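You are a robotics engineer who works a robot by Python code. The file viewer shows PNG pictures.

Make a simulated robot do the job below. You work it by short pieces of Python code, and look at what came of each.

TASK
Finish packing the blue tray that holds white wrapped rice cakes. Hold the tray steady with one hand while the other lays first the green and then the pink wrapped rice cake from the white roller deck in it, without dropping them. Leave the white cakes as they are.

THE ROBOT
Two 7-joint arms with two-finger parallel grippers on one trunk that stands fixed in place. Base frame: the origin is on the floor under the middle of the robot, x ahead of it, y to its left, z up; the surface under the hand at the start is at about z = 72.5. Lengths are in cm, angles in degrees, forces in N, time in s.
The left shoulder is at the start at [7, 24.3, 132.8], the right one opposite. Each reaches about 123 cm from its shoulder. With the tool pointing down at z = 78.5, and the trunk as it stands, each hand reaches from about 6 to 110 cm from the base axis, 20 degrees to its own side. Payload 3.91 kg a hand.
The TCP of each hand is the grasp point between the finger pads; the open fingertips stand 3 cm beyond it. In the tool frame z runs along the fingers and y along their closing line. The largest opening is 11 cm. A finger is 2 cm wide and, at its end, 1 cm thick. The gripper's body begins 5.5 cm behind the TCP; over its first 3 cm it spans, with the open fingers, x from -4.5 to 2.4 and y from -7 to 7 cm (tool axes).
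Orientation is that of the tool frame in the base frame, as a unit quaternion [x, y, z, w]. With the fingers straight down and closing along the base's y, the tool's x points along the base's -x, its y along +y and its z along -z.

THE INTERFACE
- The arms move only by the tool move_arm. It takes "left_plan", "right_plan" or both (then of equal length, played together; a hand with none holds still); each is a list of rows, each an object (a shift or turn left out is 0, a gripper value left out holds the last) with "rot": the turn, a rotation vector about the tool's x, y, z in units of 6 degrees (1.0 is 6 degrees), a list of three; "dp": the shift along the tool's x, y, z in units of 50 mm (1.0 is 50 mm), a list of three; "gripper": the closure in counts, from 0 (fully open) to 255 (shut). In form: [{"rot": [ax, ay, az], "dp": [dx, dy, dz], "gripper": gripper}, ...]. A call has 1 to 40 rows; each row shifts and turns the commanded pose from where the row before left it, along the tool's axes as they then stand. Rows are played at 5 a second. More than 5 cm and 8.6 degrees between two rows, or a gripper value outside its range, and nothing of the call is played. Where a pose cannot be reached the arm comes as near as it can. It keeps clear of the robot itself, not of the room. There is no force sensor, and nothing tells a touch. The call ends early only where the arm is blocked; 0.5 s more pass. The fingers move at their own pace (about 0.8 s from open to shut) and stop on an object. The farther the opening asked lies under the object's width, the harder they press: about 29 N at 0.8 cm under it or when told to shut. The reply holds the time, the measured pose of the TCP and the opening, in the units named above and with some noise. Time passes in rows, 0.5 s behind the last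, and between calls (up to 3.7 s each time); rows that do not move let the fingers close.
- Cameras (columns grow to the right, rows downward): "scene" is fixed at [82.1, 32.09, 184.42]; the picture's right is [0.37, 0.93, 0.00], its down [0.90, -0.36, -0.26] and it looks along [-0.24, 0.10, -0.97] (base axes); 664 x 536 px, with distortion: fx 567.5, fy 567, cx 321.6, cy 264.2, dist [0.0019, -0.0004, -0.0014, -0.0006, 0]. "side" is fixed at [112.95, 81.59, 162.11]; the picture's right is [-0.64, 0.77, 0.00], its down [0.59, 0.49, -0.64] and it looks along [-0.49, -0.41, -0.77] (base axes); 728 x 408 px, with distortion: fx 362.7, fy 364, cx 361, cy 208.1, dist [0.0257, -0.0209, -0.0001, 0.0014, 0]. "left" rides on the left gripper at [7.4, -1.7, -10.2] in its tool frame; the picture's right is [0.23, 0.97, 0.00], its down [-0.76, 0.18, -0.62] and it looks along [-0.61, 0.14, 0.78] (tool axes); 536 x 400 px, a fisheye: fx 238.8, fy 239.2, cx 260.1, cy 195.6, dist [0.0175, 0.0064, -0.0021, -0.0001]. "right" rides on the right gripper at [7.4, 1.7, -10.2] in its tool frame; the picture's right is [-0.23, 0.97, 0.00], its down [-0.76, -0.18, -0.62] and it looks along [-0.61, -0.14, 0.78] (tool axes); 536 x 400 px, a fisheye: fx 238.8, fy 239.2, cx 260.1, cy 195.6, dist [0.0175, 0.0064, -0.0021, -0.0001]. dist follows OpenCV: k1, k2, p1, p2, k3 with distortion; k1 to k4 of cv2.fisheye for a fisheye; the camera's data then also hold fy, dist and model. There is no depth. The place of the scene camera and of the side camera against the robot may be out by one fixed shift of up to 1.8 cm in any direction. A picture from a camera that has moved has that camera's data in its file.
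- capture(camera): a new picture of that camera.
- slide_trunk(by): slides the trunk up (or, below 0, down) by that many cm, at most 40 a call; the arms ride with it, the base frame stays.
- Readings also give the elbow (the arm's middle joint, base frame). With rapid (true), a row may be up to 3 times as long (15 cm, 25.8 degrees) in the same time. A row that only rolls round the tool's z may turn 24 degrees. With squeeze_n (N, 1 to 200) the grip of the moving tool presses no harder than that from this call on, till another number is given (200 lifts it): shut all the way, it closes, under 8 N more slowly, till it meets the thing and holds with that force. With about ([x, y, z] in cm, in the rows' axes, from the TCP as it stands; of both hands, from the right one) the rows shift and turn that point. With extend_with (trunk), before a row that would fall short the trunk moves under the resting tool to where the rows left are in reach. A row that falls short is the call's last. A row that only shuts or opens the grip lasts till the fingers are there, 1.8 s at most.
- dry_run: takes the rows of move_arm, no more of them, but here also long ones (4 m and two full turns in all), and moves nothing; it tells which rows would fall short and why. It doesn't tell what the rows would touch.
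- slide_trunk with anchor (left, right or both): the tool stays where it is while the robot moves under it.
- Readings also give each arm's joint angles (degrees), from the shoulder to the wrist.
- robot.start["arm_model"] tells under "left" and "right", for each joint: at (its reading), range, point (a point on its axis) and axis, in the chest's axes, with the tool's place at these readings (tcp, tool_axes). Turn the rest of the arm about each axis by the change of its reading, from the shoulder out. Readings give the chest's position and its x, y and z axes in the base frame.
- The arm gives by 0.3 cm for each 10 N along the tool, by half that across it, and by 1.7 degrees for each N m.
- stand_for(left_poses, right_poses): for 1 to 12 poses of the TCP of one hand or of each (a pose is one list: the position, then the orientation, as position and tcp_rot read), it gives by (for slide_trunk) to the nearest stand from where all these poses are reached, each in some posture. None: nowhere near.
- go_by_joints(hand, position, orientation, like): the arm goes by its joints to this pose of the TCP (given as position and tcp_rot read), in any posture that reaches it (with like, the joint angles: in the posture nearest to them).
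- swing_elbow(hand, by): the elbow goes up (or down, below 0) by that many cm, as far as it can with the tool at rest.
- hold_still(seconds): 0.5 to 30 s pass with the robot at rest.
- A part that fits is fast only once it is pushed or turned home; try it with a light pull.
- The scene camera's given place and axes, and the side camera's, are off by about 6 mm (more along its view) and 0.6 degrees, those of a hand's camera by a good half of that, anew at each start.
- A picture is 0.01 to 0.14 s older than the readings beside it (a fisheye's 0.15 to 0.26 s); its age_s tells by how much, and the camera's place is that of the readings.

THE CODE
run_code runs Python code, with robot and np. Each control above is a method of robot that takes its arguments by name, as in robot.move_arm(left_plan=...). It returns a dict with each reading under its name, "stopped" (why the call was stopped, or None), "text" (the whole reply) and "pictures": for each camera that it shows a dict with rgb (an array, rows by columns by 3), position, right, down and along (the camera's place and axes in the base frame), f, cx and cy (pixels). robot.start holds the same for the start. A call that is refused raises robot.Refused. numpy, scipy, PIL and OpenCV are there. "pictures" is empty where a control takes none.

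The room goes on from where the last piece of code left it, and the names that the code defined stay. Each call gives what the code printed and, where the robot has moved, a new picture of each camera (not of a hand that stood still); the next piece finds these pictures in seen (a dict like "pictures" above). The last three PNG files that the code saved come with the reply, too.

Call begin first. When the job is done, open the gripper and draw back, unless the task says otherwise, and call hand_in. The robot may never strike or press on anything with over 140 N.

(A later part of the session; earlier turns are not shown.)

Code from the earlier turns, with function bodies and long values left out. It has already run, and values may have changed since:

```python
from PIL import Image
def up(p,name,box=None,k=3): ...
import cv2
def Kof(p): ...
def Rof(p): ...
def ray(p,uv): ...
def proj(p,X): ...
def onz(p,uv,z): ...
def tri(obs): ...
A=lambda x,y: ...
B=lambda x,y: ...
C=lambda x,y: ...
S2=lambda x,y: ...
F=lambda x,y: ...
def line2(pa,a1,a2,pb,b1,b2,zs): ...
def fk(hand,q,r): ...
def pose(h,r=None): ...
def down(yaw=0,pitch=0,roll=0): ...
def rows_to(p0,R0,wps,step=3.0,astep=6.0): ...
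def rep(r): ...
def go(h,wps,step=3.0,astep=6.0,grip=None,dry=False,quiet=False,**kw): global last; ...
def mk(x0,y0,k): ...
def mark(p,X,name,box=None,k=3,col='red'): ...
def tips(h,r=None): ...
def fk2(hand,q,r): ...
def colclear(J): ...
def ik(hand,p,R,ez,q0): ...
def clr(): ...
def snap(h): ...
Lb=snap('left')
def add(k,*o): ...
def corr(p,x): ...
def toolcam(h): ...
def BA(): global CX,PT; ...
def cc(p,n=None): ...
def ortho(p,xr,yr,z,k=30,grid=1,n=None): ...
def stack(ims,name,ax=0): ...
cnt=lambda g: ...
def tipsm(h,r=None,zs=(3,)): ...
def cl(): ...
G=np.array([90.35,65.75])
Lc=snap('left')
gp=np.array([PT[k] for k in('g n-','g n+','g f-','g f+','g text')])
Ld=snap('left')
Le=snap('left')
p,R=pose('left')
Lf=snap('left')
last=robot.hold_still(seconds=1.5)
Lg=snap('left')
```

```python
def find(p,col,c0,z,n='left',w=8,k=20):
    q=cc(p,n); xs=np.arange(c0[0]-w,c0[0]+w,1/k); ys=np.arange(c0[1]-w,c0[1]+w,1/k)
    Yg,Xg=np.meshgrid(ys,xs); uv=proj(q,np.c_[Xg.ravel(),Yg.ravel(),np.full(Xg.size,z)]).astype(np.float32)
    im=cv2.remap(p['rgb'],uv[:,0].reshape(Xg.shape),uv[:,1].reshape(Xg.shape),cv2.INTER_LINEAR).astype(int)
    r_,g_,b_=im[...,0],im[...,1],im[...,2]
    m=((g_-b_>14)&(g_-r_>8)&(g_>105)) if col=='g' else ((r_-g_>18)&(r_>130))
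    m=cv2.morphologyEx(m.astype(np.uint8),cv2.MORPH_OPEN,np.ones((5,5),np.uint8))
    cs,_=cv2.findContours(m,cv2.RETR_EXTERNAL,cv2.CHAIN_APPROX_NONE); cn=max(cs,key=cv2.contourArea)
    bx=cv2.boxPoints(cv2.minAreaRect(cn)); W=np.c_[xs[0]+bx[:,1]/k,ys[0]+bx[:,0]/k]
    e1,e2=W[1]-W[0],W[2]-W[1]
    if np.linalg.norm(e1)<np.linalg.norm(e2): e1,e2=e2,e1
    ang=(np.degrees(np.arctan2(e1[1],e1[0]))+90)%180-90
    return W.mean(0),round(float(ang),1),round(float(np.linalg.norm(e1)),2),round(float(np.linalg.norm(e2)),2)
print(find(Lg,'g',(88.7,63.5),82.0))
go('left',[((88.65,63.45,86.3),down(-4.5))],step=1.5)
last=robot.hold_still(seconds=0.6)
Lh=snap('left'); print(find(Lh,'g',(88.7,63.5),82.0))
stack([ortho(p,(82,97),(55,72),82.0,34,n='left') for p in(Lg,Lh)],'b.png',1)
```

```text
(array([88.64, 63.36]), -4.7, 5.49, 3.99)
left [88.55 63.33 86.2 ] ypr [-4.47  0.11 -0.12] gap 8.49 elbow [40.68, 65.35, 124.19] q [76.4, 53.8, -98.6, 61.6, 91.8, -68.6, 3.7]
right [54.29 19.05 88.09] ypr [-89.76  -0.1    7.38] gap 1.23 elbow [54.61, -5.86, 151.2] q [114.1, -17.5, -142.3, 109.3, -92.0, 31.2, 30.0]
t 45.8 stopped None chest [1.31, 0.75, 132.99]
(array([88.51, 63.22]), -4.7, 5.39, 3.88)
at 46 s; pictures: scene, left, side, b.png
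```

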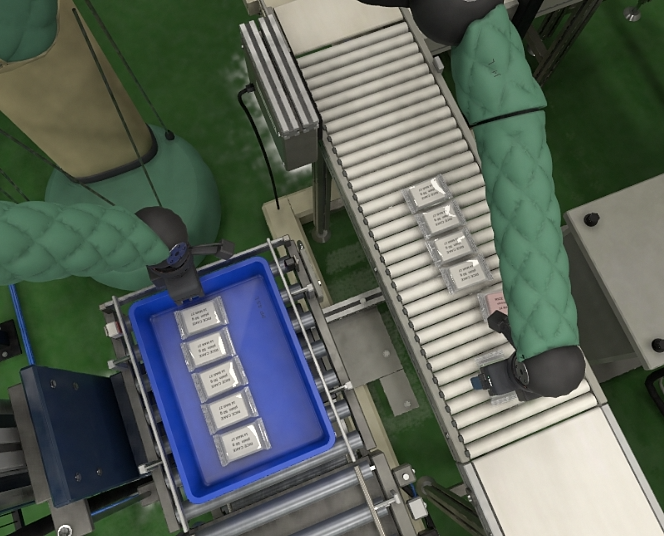

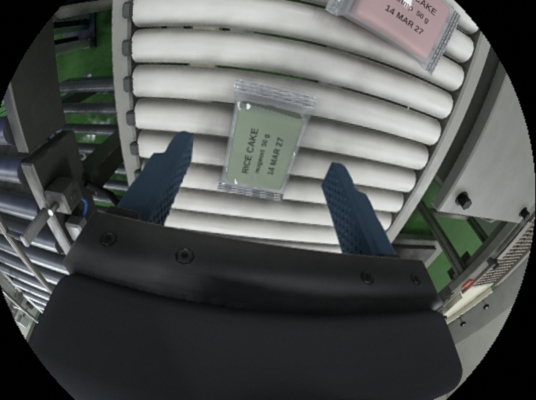

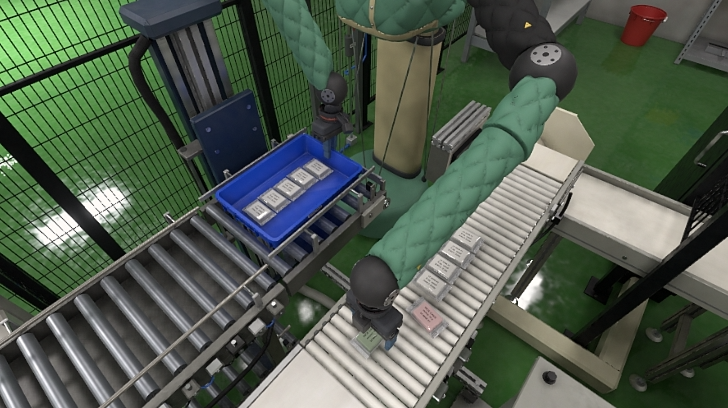

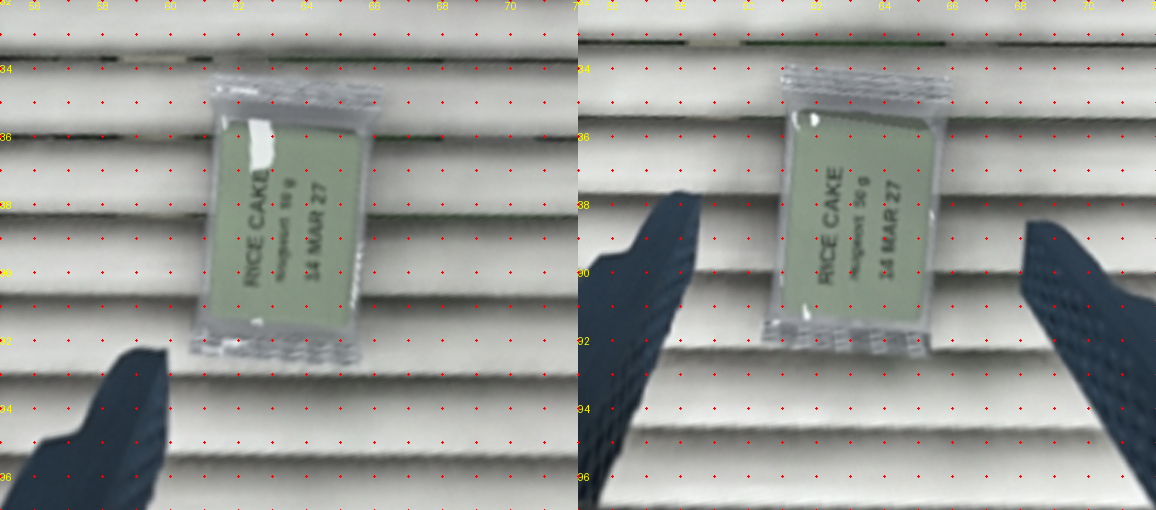

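```python
def pick(col,xy,yaw,zs=(84.7,83.65),tol=0.7):
    global last
    for z in zs:
        go('left',[((*xy,z),down(yaw))],step=0.8,quiet=True)
        p,R=pose('left'); q=snap('left'); f=find(q,col,xy,82.0)
        off=float((f[0]-p[:2])@R.apply([0,1,0])[:2]); print(p,f,'off %.2f'%off)
        if p[2]-z>0.35 or abs(off)>tol: print('not closing'); return False
    last=robot.move_arm(left_plan=[{'gripper':255},{}],squeeze_n=12); rep(last); return True
ok=pick('g',(88.5,63.3),-4.6)
Li=snap('left'); up(Li,'a.png',(110,0,450,260),3)
```

```text
[88.38 63.39 84.76] (array([88.59, 63.28]), -4.6, 5.38, 3.89) off -0.10
[88.6  63.24 83.62] (array([87.7, 63.4]), 87.1, 3.87, 3.6) off 0.09
left [88.7  63.35 83.65] ypr [-5.04  0.22 -0.12] gap 5.33 elbow [41.35, 65.06, 123.48] q [75.8, 52.5, -100.4, 59.9, 93.0, -66.7, 2.6]
right [54.28 19.05 88.08] ypr [-89.76  -0.1    7.38] gap 1.23 elbow [55.01, -5.99, 151.08] q [114.4, -17.3, -142.1, 109.5, -91.6, 31.3, 29.7]
t 50.3 stopped None chest [1.24, 0.78, 132.62]
at 50 s; pictures: scene, left, side, a.png
```

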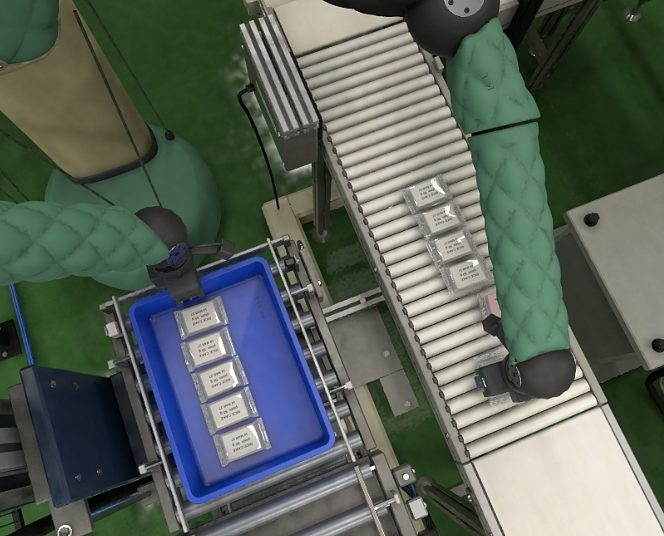

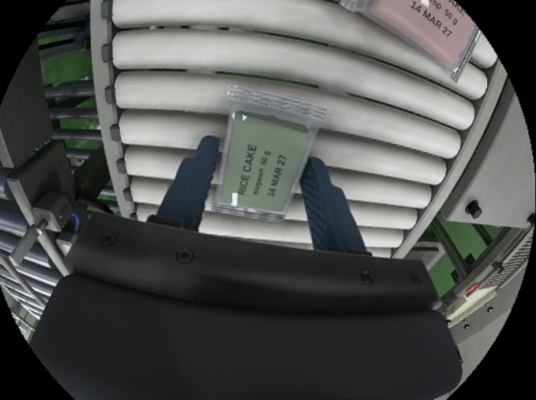

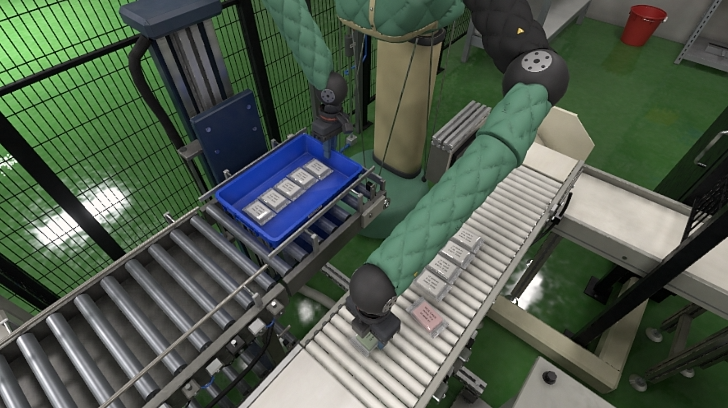

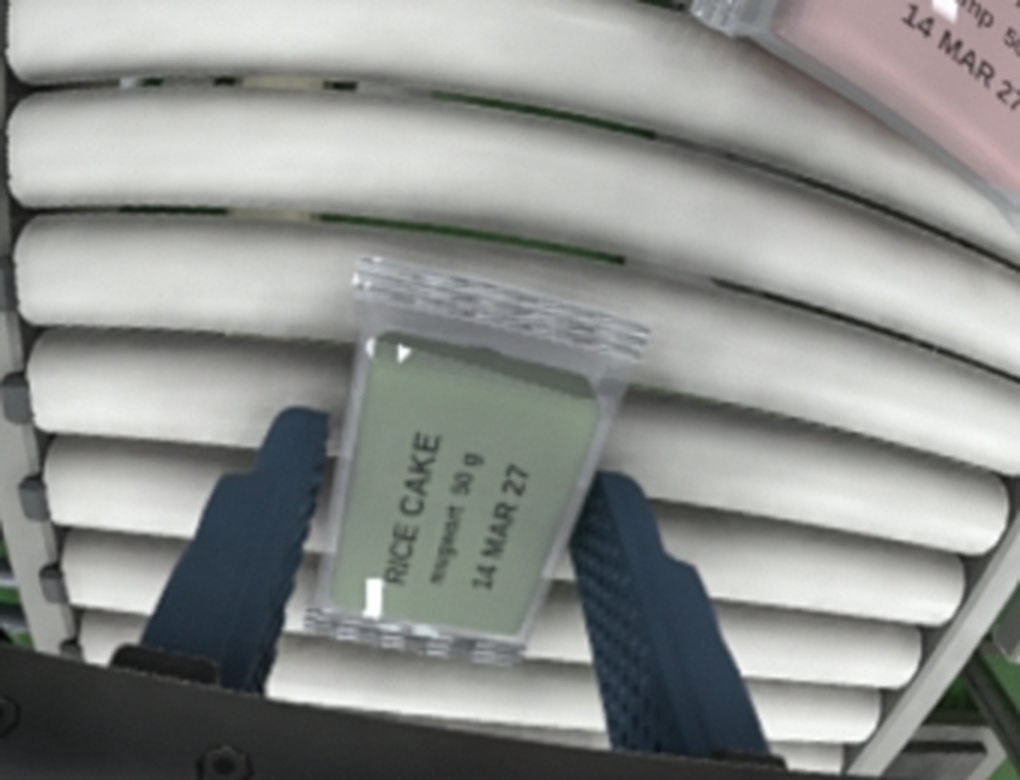

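```python
last=robot.hold_still(seconds=1.0); rep(last)
zg=pose('left')[0][2]; Lj=snap('left')
p,R=pose('left'); go('left',[(p+[0,0,2.5],R)],step=0.7)
Lk=snap('left')
stack([Image.fromarray(q['rgb']).crop((150,40,390,250)).resize((720,630),Image.LANCZOS) for q in(Lj,Lk)],'a.png',1)
```

```text
left [88.71 63.34 83.65] ypr [-5.04  0.22 -0.12] gap 5.33 elbow [41.35, 65.06, 123.48] q [75.8, 52.5, -100.4, 59.9, 93.0, -66.7, 2.6]
right [54.29 19.05 88.08] ypr [-89.76  -0.1    7.38] gap 1.23 elbow [55.01, -5.99, 151.08] q [114.4, -17.3, -142.1, 109.5, -91.6, 31.4, 29.6]
t 51.3 stopped None chest [1.24, 0.78, 132.62]
left [88.47 63.44 86.28] ypr [-5.04  0.22 -0.12] gap 5.33 elbow [41.03, 65.93, 124.28] q [77.2, 53.7, -99.7, 61.7, 92.3, -68.5, 3.4]
right [54.29 19.05 88.08] ypr [-89.76  -0.1    7.38] gap 1.23 elbow [55.01, -5.99, 151.08] q [114.4, -17.3, -142.1, 109.5, -91.6, 31.3, 29.7]
t 52.5 stopped None chest [1.24, 0.79, 132.62]
at 52 s; pictures: scene, left, side, a.png
```

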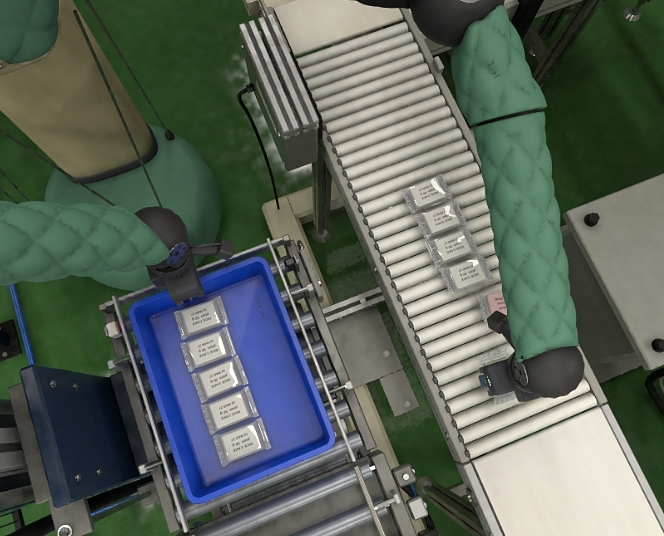

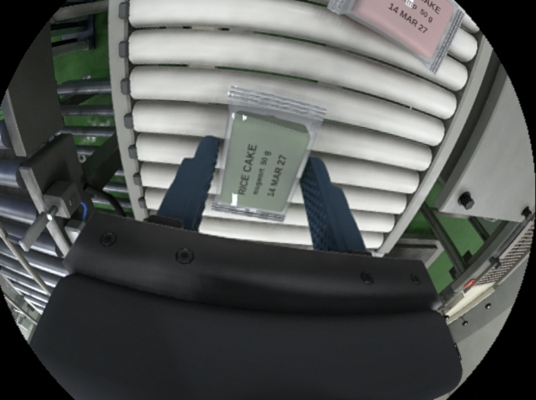

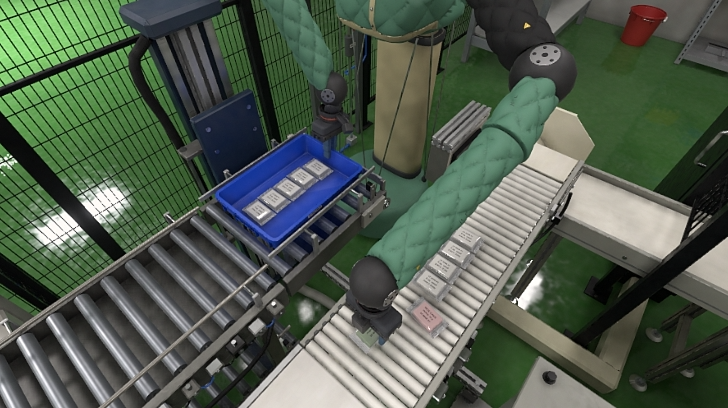

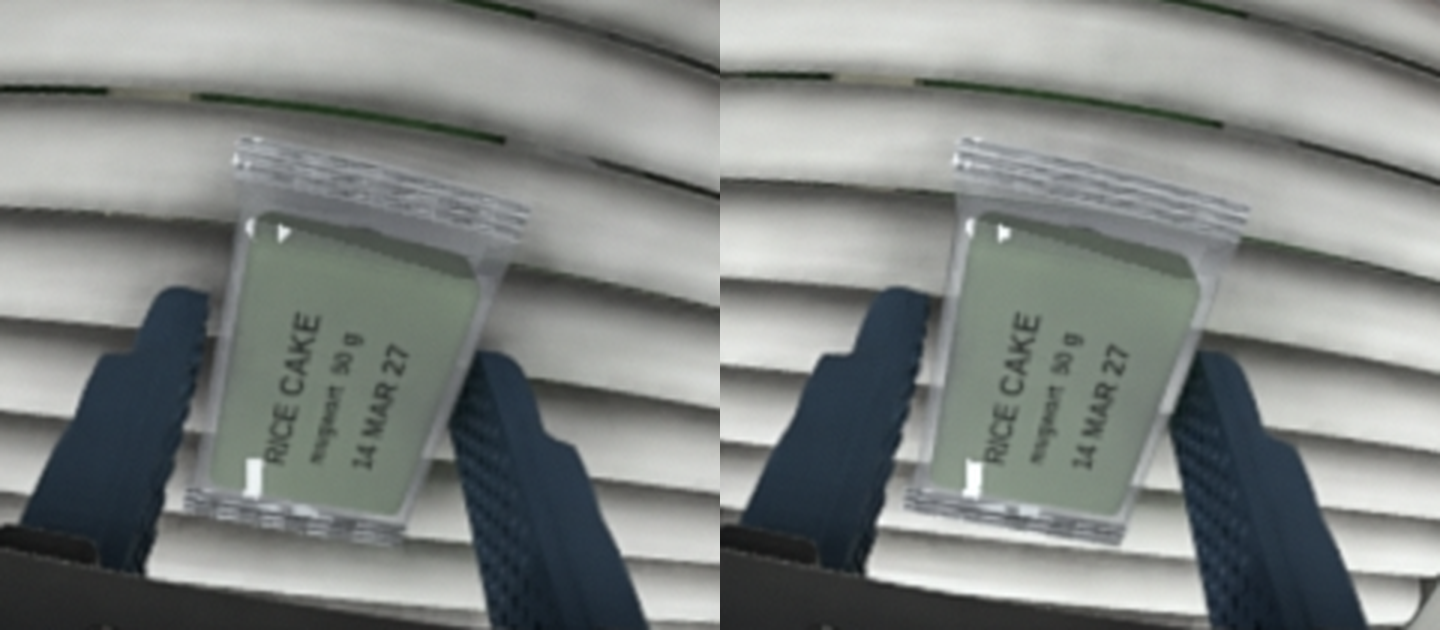

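```python
p,R=pose('left')
go('left',[((88,63,97),R),((81.2,26.4,97),down())],step=1.6); clr()
last=robot.hold_still(seconds=0.5)
Ll=snap('left'); Sl=robot.capture(camera='scene')['pictures']['scene']
stack([ortho(Ll,(66,90),(14,36),z,28,n='left') for z in(82.5,87.9)],'b.png',1)
```

```text
left [81.42 26.35 96.7 ] ypr [-0.11  0.11 -0.  ] gap 5.33 elbow [46.66, 60.8, 128.82] q [85.0, 46.5, -100.6, 96.3, 84.3, -76.2, 50.8]
right [54.32 19.05 88.05] ypr [-89.93  -0.17   7.3 ] gap 1.23 elbow [54.78, -5.7, 151.11] q [114.0, -17.6, -142.3, 109.2, -91.8, 31.4, 29.9]
t 59.1 stopped None chest [1.4, 0.47, 133.06]
column clearance 11.3
at 60 s; pictures: scene, left, side, b.png
```

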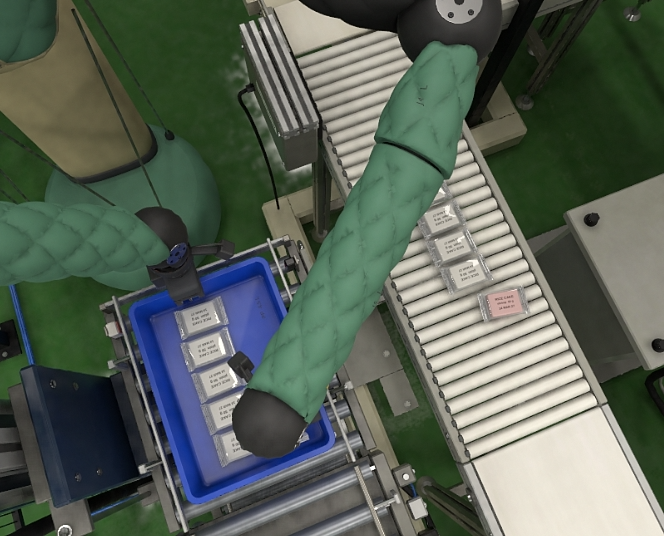

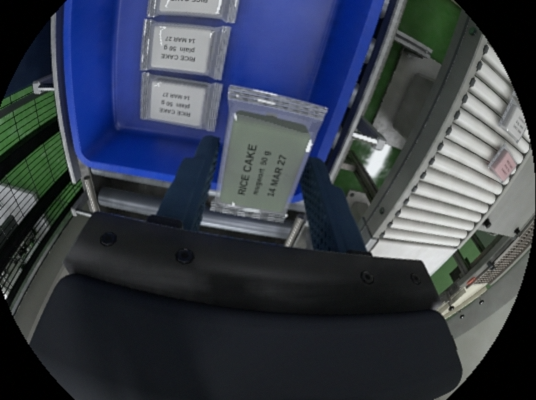

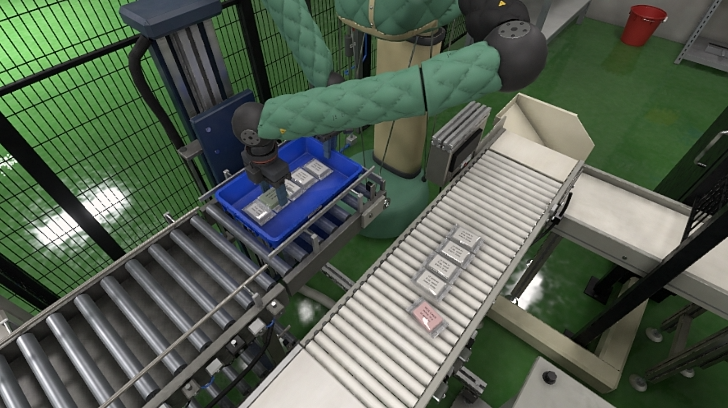

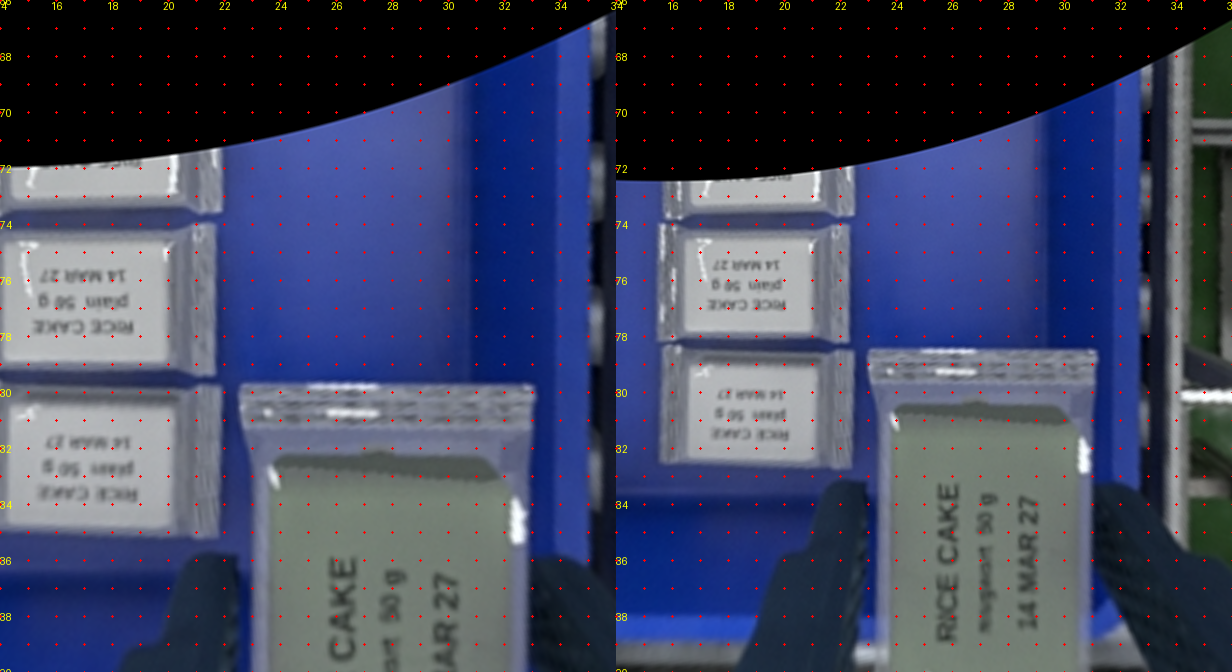

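```python
go('left',[((81.0,26.3,88),down())],step=1.2); clr()
last=robot.hold_still(seconds=0.5)
Lm=snap('left')
stack([ortho(Lm,(70,90),(15,36),z,30,n='left') for z in(82.5,85.5)],'b.png',1)
up(Lm,'a.png',(110,0,450,260),3)
```

```text
left [81.14 26.44 88.05] ypr [ 0.34 -0.23 -0.23] gap 5.33 elbow [47.26, 59.69, 125.06] q [80.0, 44.8, -102.9, 92.9, 80.7, -70.1, 51.1]
right [54.31 19.05 88.05] ypr [-89.93  -0.17   7.3 ] gap 1.23 elbow [54.78, -5.7, 151.11] q [114.0, -17.7, -142.3, 109.1, -91.9, 31.3, 30.0]
t 61.6 stopped None chest [1.44, 0.61, 133.18]
column clearance 11.5
at 62 s; pictures: scene, left, side, b.png, a.png
```

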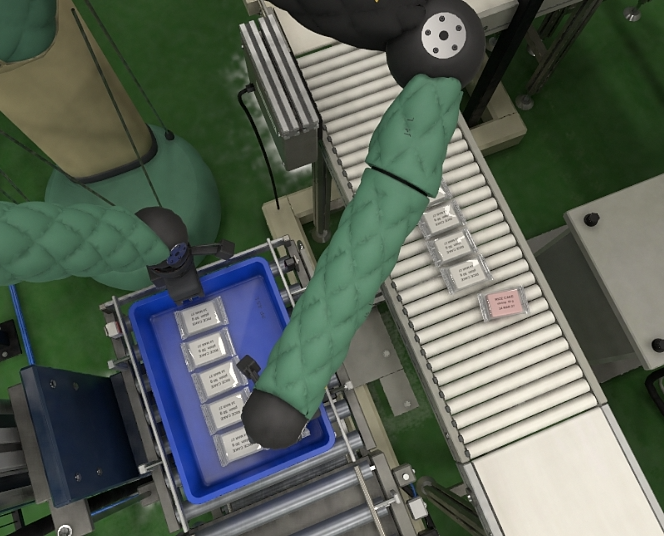

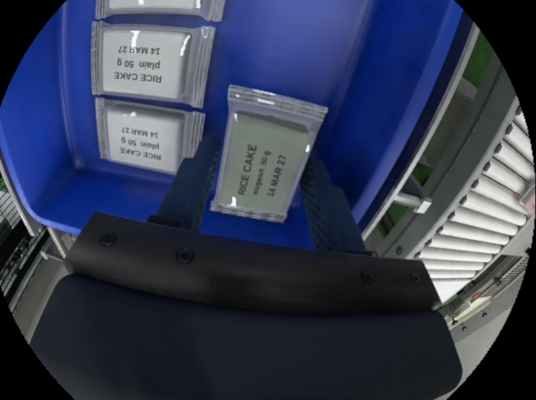

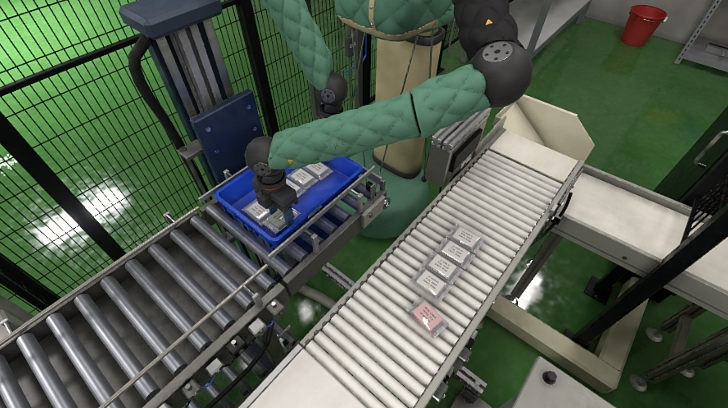

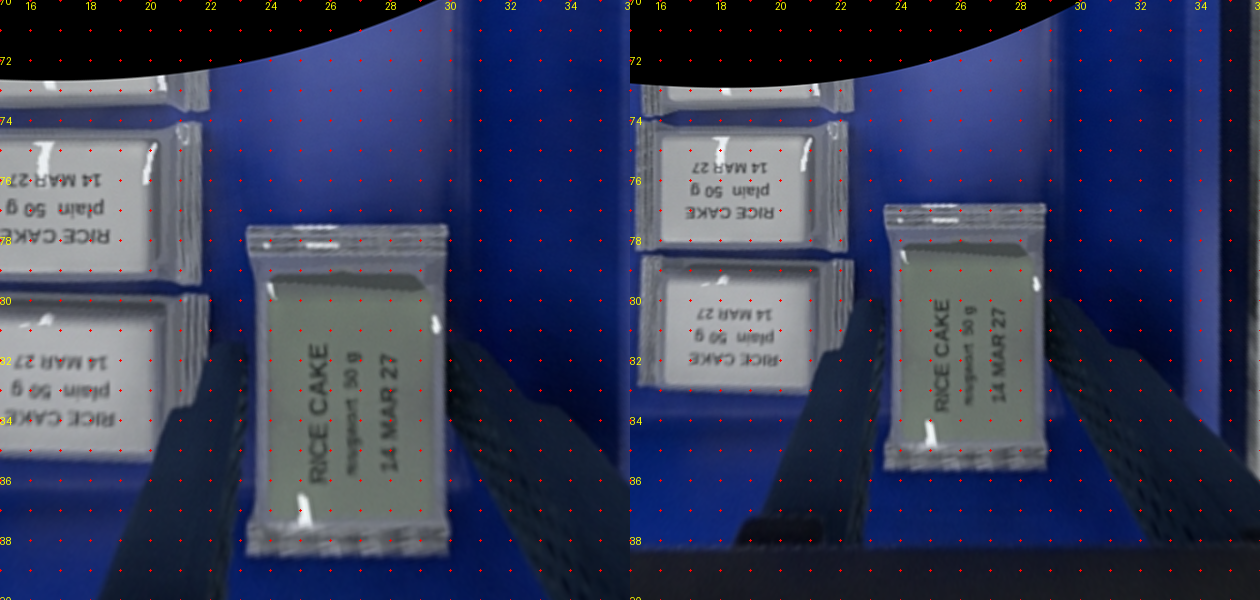

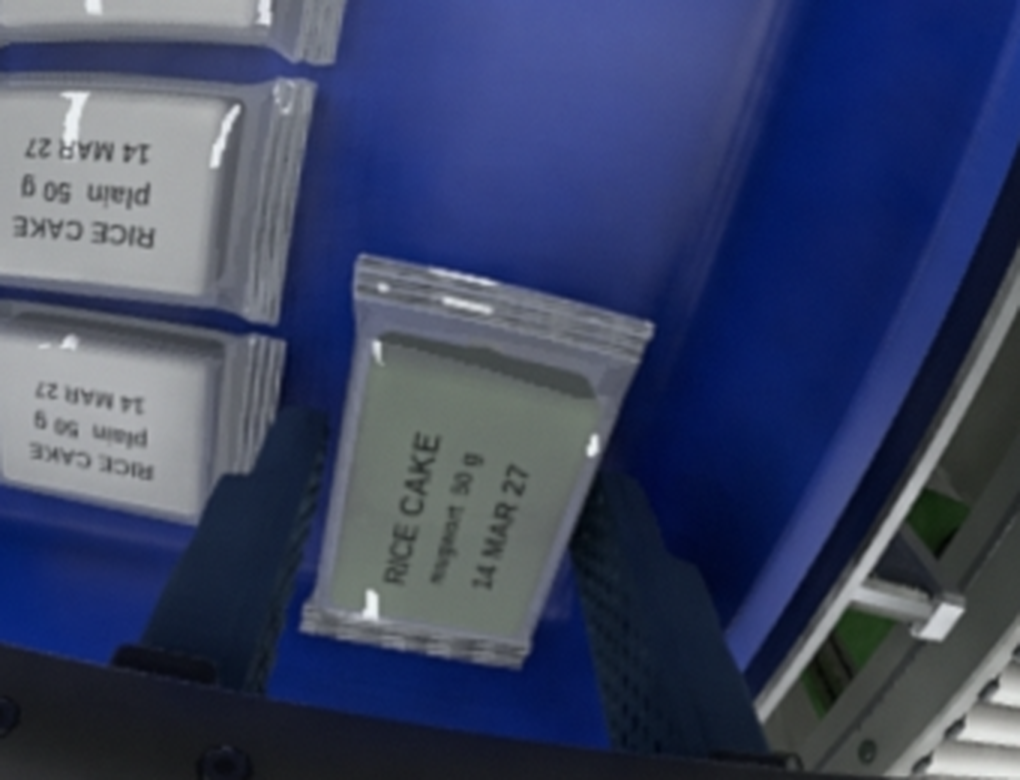

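```python
go('left',[((80.8,26.48,86.0),down())],step=0.7,quiet=True); print(pose('left')[0])
go('left',[((80.8,26.48,84.9),down())],step=0.35)
last=robot.hold_still(seconds=0.5)
Ln=snap('left')
stack([ortho(Ln,(70,90),(15,36),z,30,n='left') for z in(82.5,83.35)],'b.png',1)
up(Ln,'a.png',(110,0,450,260),3)
```

```text
[80.78 26.44 85.99]
left [80.77 26.37 85.01] ypr [-0.23 -0.11  0.11] gap 5.33 elbow [47.28, 59.29, 123.76] q [77.9, 44.1, -103.2, 91.7, 79.2, -68.6, 50.5]
right [54.32 19.05 88.07] ypr [-89.93  -0.17   7.3 ] gap 1.24 elbow [54.82, -5.71, 151.1] q [114.0, -17.6, -142.3, 109.1, -91.8, 31.3, 29.9]
t 64.2 stopped None chest [1.42, 0.6, 133.18]
at 65 s; pictures: scene, left, side, b.png, a.png
```

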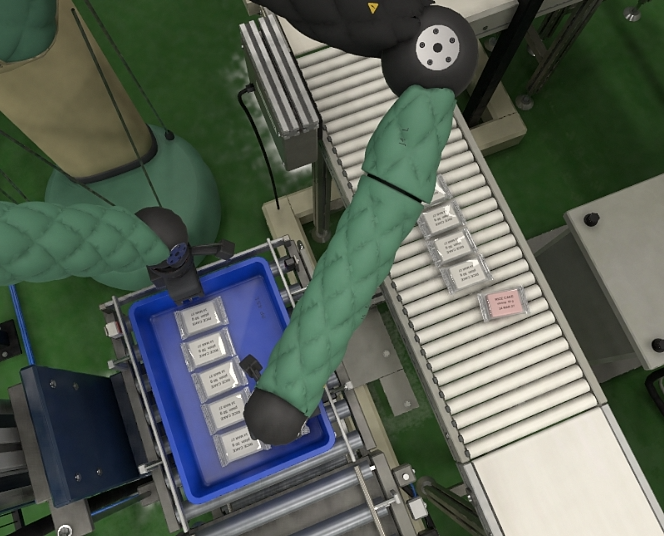

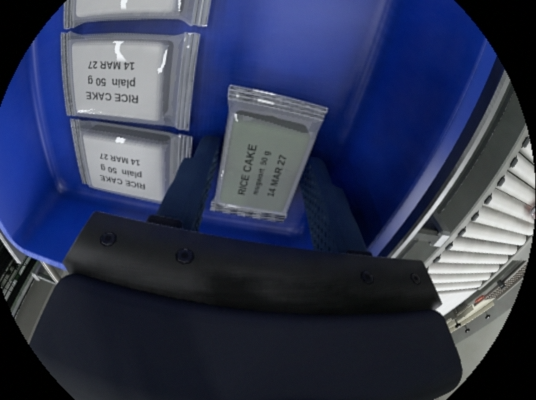

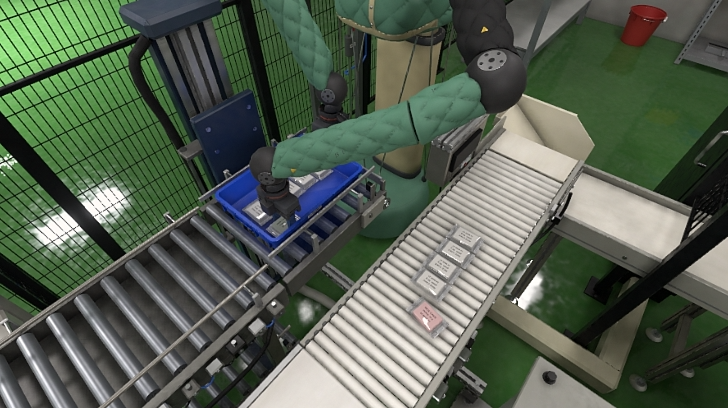

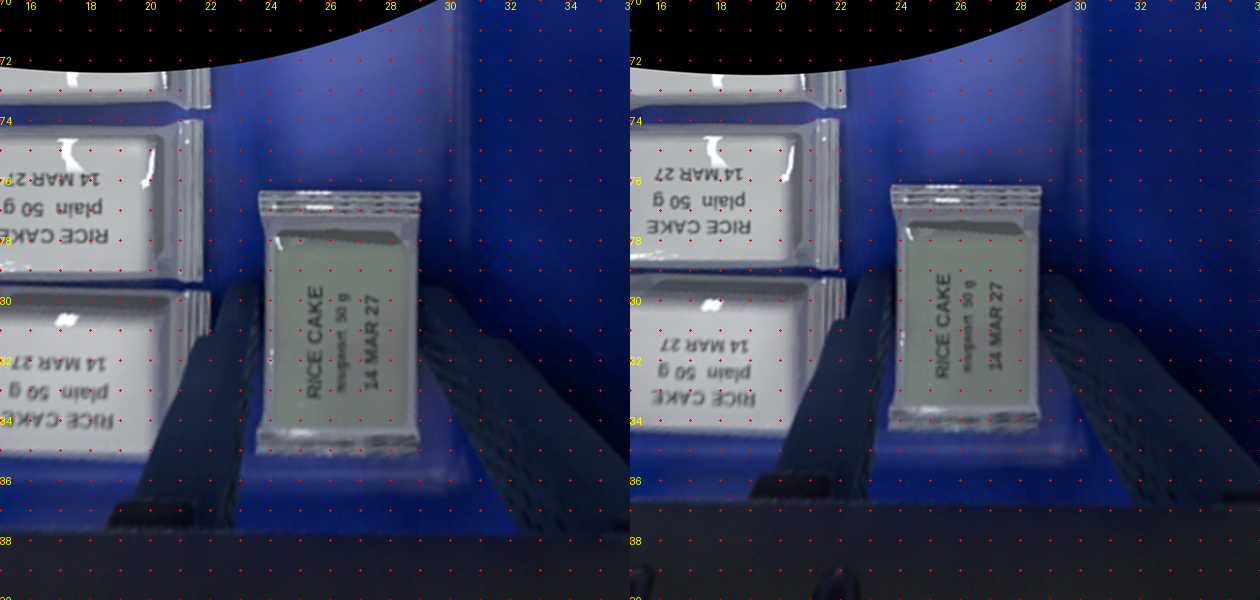

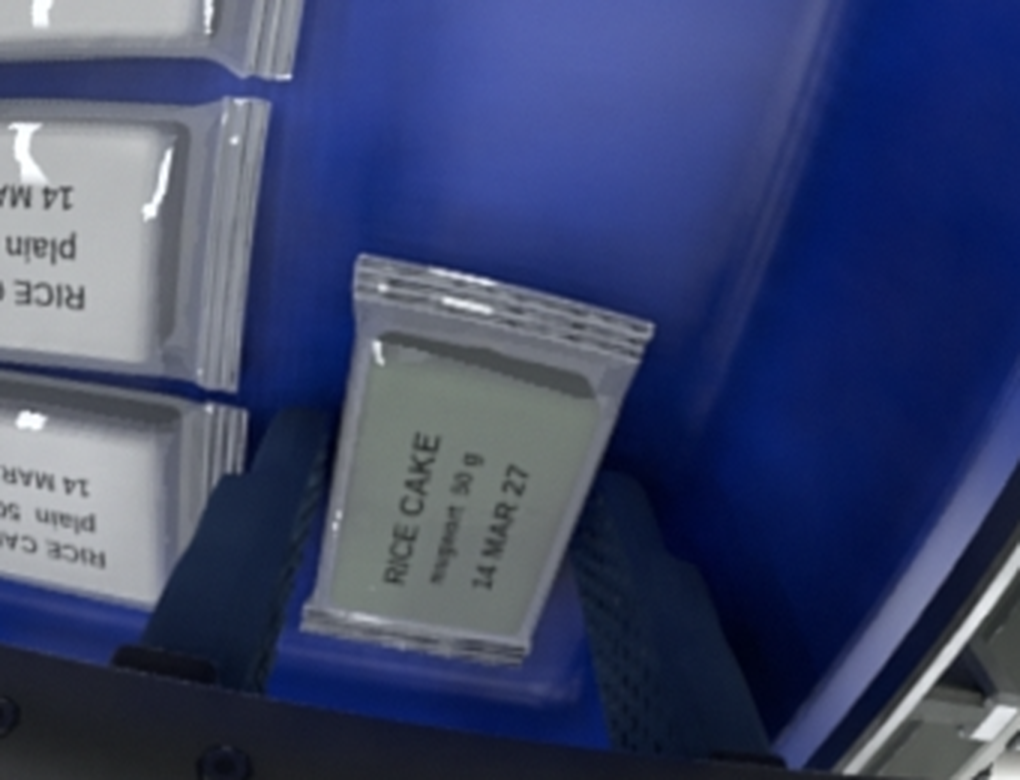

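```python
go('left',[((80.8,26.47,84.75),down())],step=0.2)
Lo=snap('left')
last=robot.move_arm(left_plan=[{'gripper':cnt(5.9)},{},{}]); rep(last)
Lp=snap('left')
p,R=pose('left'); go('left',[(p+[0,0,3.2],R)],step=0.6)
Lq=snap('left')
stack([ortho(q,(72,88),(18,33),82.5,30,n='left') for q in(Lo,Lp,Lq)],'b.png',1)
```

```text
left [80.74 26.54 84.89] ypr [ 0.34  0.   -0.11] gap 5.33 elbow [47.36, 59.39, 123.51] q [77.7, 44.0, -103.0, 91.3, 79.5, -68.7, 50.6]
right [54.32 19.05 88.07] ypr [-89.93  -0.17   7.3 ] gap 1.24 elbow [54.82, -5.71, 151.1] q [113.9, -17.7, -142.3, 109.1, -91.8, 31.3, 29.9]
t 65.3 stopped None chest [1.29, 0.54, 133.11]
left [80.77 26.58 84.74] ypr [0.46 0.11 0.23] gap 5.9 elbow [47.01, 59.26, 123.23] q [77.6, 44.0, -103.1, 91.2, 79.3, -68.7, 50.8]
right [54.32 19.05 88.07] ypr [-89.93  -0.17   7.3 ] gap 1.24 elbow [54.82, -5.71, 151.1] q [114.0, -17.6, -142.3, 109.1, -91.9, 31.3, 30.0]
t 66.5 stopped None chest [1.49, 0.59, 133.07]
left [80.87 26.68 87.9 ] ypr [0.46 0.11 0.23] gap 5.9 elbow [47.38, 59.66, 125.14] q [80.4, 44.9, -103.3, 93.2, 81.0, -70.5, 51.1]
right [54.31 19.05 88.07] ypr [-89.93  -0.17   7.3 ] gap 1.24 elbow [54.69, -6.1, 151.24] q [114.4, -17.4, -142.0, 109.4, -91.4, 31.5, 29.6]
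t 68.2 stopped None chest [1.27, 0.54, 132.63]
at 68 s; pictures: scene, left, side, b.png
```

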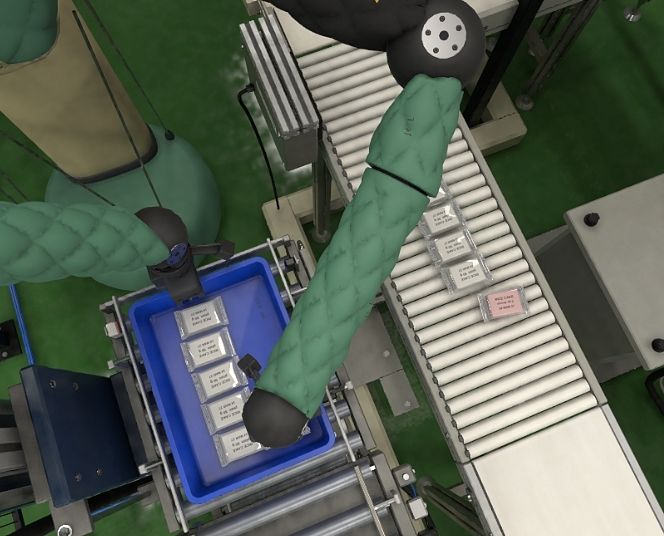

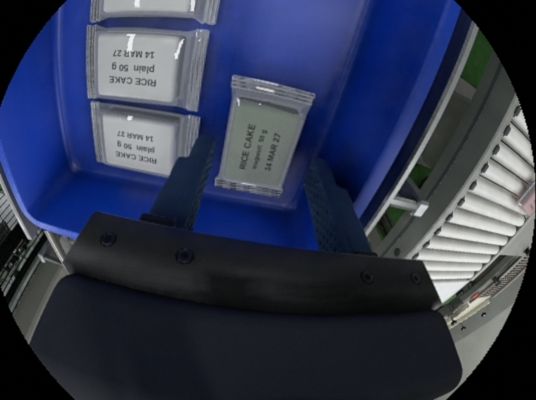

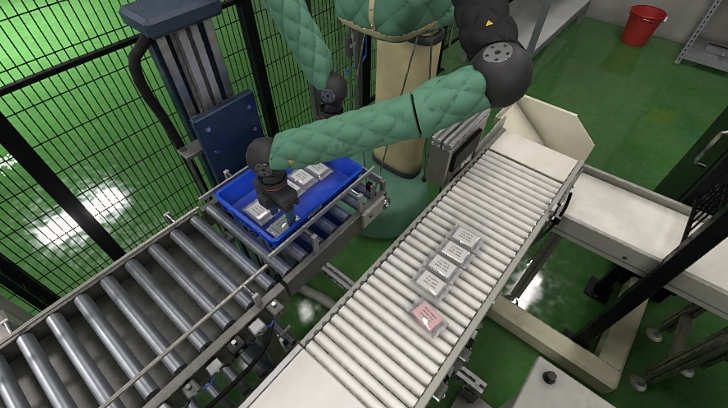

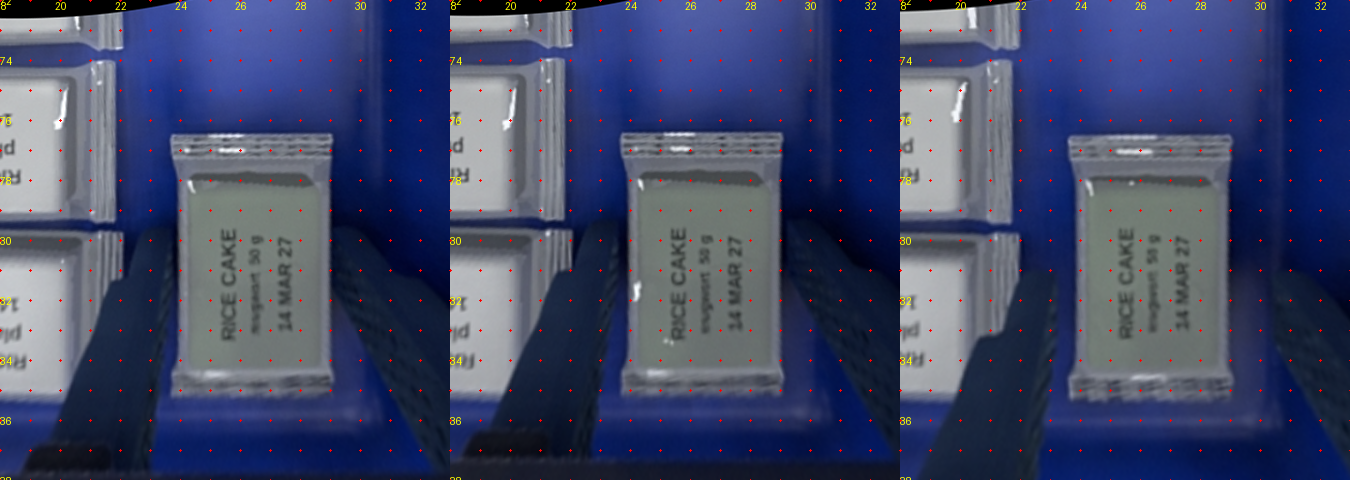

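```python
p,R=pose('left')
go('left',[((80.8,26.5,98),down()),((77.5,62,98),down(60)),((77.3,70.5,94),down(79.4))],step=2.5,astep=5); clr()
last=robot.move_arm(left_plan=[{'gripper':cnt(6.5)}])
go('left',[((77.3,70.5,87.5),down(79.4))],step=1.3)
last=robot.hold_still(seconds=1.0)
Lr=snap('left'); print(find(Lr,'p',(77,70.3),82.0))
stack([ortho(Lr,(66,84),(60,78),z,34,n='left') for z in(81.2,82.05)],'b.png',1)
```

```text
left [77.37 70.27 93.9 ] ypr [79.29  0.22 -0.26] gap 5.9 elbow [28.59, 74.06, 129.35] q [82.7, 69.9, -100.8, 79.2, 90.6, -71.4, 88.8]
right [54.29 19.07 88.05] ypr [-89.93  -0.17   7.3 ] gap 1.23 elbow [54.49, -5.95, 151.33] q [114.2, -17.3, -142.2, 109.4, -91.7, 31.2, 29.6]
t 73.6 stopped None chest [1.15, 1.01, 132.79]
column clearance 11.7
left [77.38 70.55 87.46] ypr [79.29  0.15 -0.18] gap 6.48 elbow [30.26, 72.65, 126.79] q [77.5, 67.7, -100.6, 75.7, 90.6, -66.6, 87.6]
right [54.29 19.07 88.05] ypr [-89.93  -0.17   7.3 ] gap 1.23 elbow [54.49, -5.95, 151.33] q [114.2, -17.3, -142.2, 109.4, -91.7, 31.2, 29.6]
t 75.8 stopped None chest [1.15, 1.02, 132.79]
(array([77.36, 70.27]), 78.7, 5.53, 4.02)
at 77 s; pictures: scene, left, side, b.png
```

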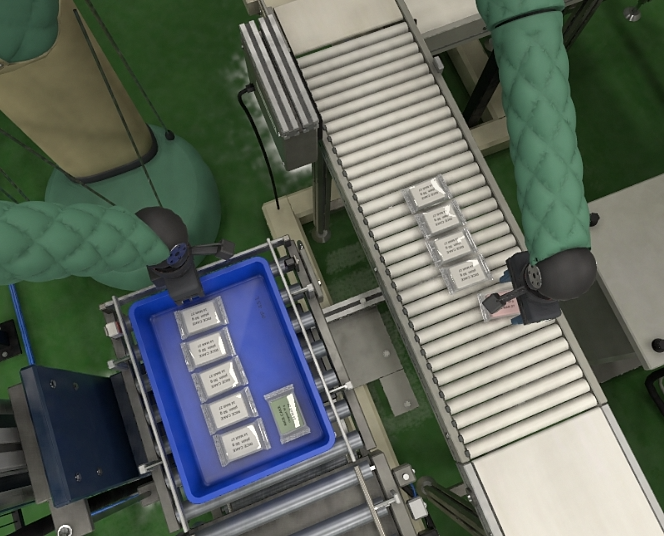

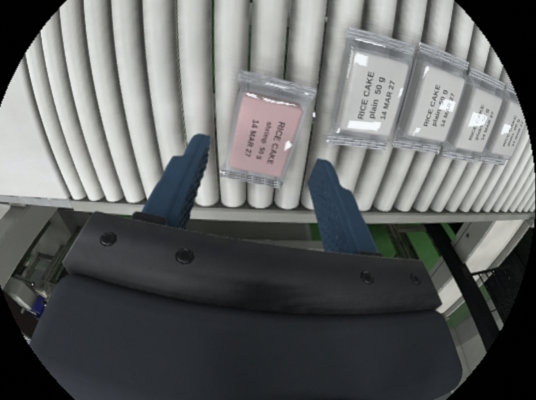

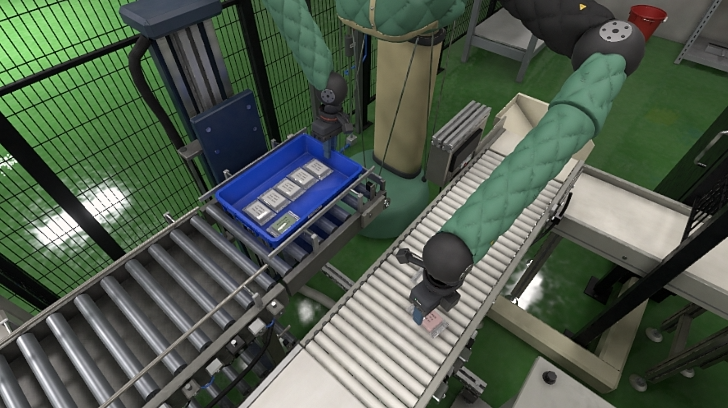

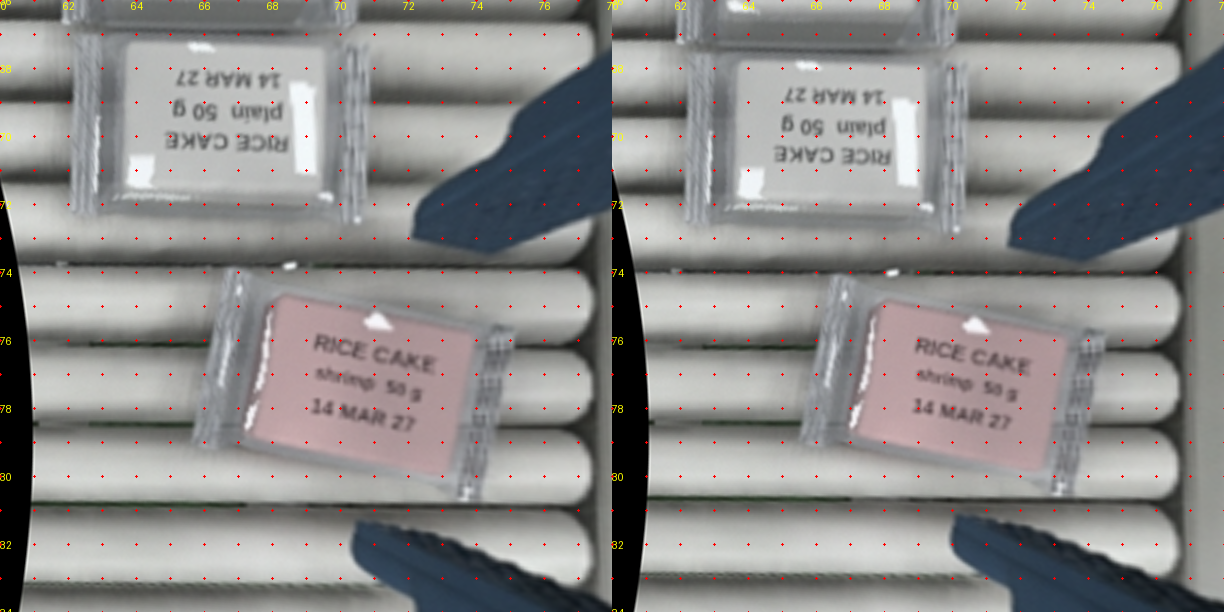

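```python
ok=pick('p',(77.42,70.35),79.0,zs=(86.4,85.5,84.7,83.65),tol=0.45)
if ok:
    last=robot.hold_still(seconds=0.7); rep(last)
Ls=snap('left')
stack([ortho(Ls,(66,84),(60,78),z,34,n='left') for z in(81.2,82.05)],'b.png',1)
```

```text
[77.35 70.31 86.51] (array([77.39, 70.04]), 78.5, 5.42, 3.94) off -0.09
[77.44 70.44 85.46] (array([77.28, 68.81]), -10.3, 3.98, 2.65) off -0.15
[77.61 70.28 84.76] (array([77.15, 68.68]), -11.5, 3.98, 2.4) off 0.14
[77.23 70.33 83.47] (array([77.09, 68.47]), -8.5, 4.0, 2.05) off -0.20
left [77.23 70.31 83.5 ] ypr [79.38  0.28  0.38] gap 5.34 elbow [31.47, 72.01, 125.34] q [75.2, 65.8, -101.8, 73.2, 91.2, -64.0, 87.0]
right [54.29 19.06 88.05] ypr [-89.93  -0.17   7.3 ] gap 1.23 elbow [54.49, -5.95, 151.33] q [114.2, -17.3, -142.2, 109.4, -91.7, 31.3, 29.6]
t 81.3 stopped None chest [1.15, 0.99, 132.79]
left [77.23 70.31 83.5 ] ypr [79.38  0.28  0.38] gap 5.34 elbow [31.47, 72.01, 125.34] q [75.2, 65.8, -101.8, 73.2, 91.3, -64.0, 87.0]
right [54.29 19.06 88.05] ypr [-89.93  -0.17   7.3 ] gap 1.23 elbow [54.43, -5.87, 151.14] q [114.2, -17.3, -142.2, 109.4, -91.7, 31.3, 29.6]
t 82.0 stopped None chest [1.15, 0.99, 132.79]
at 82 s; pictures: scene, left, side, b.png
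```

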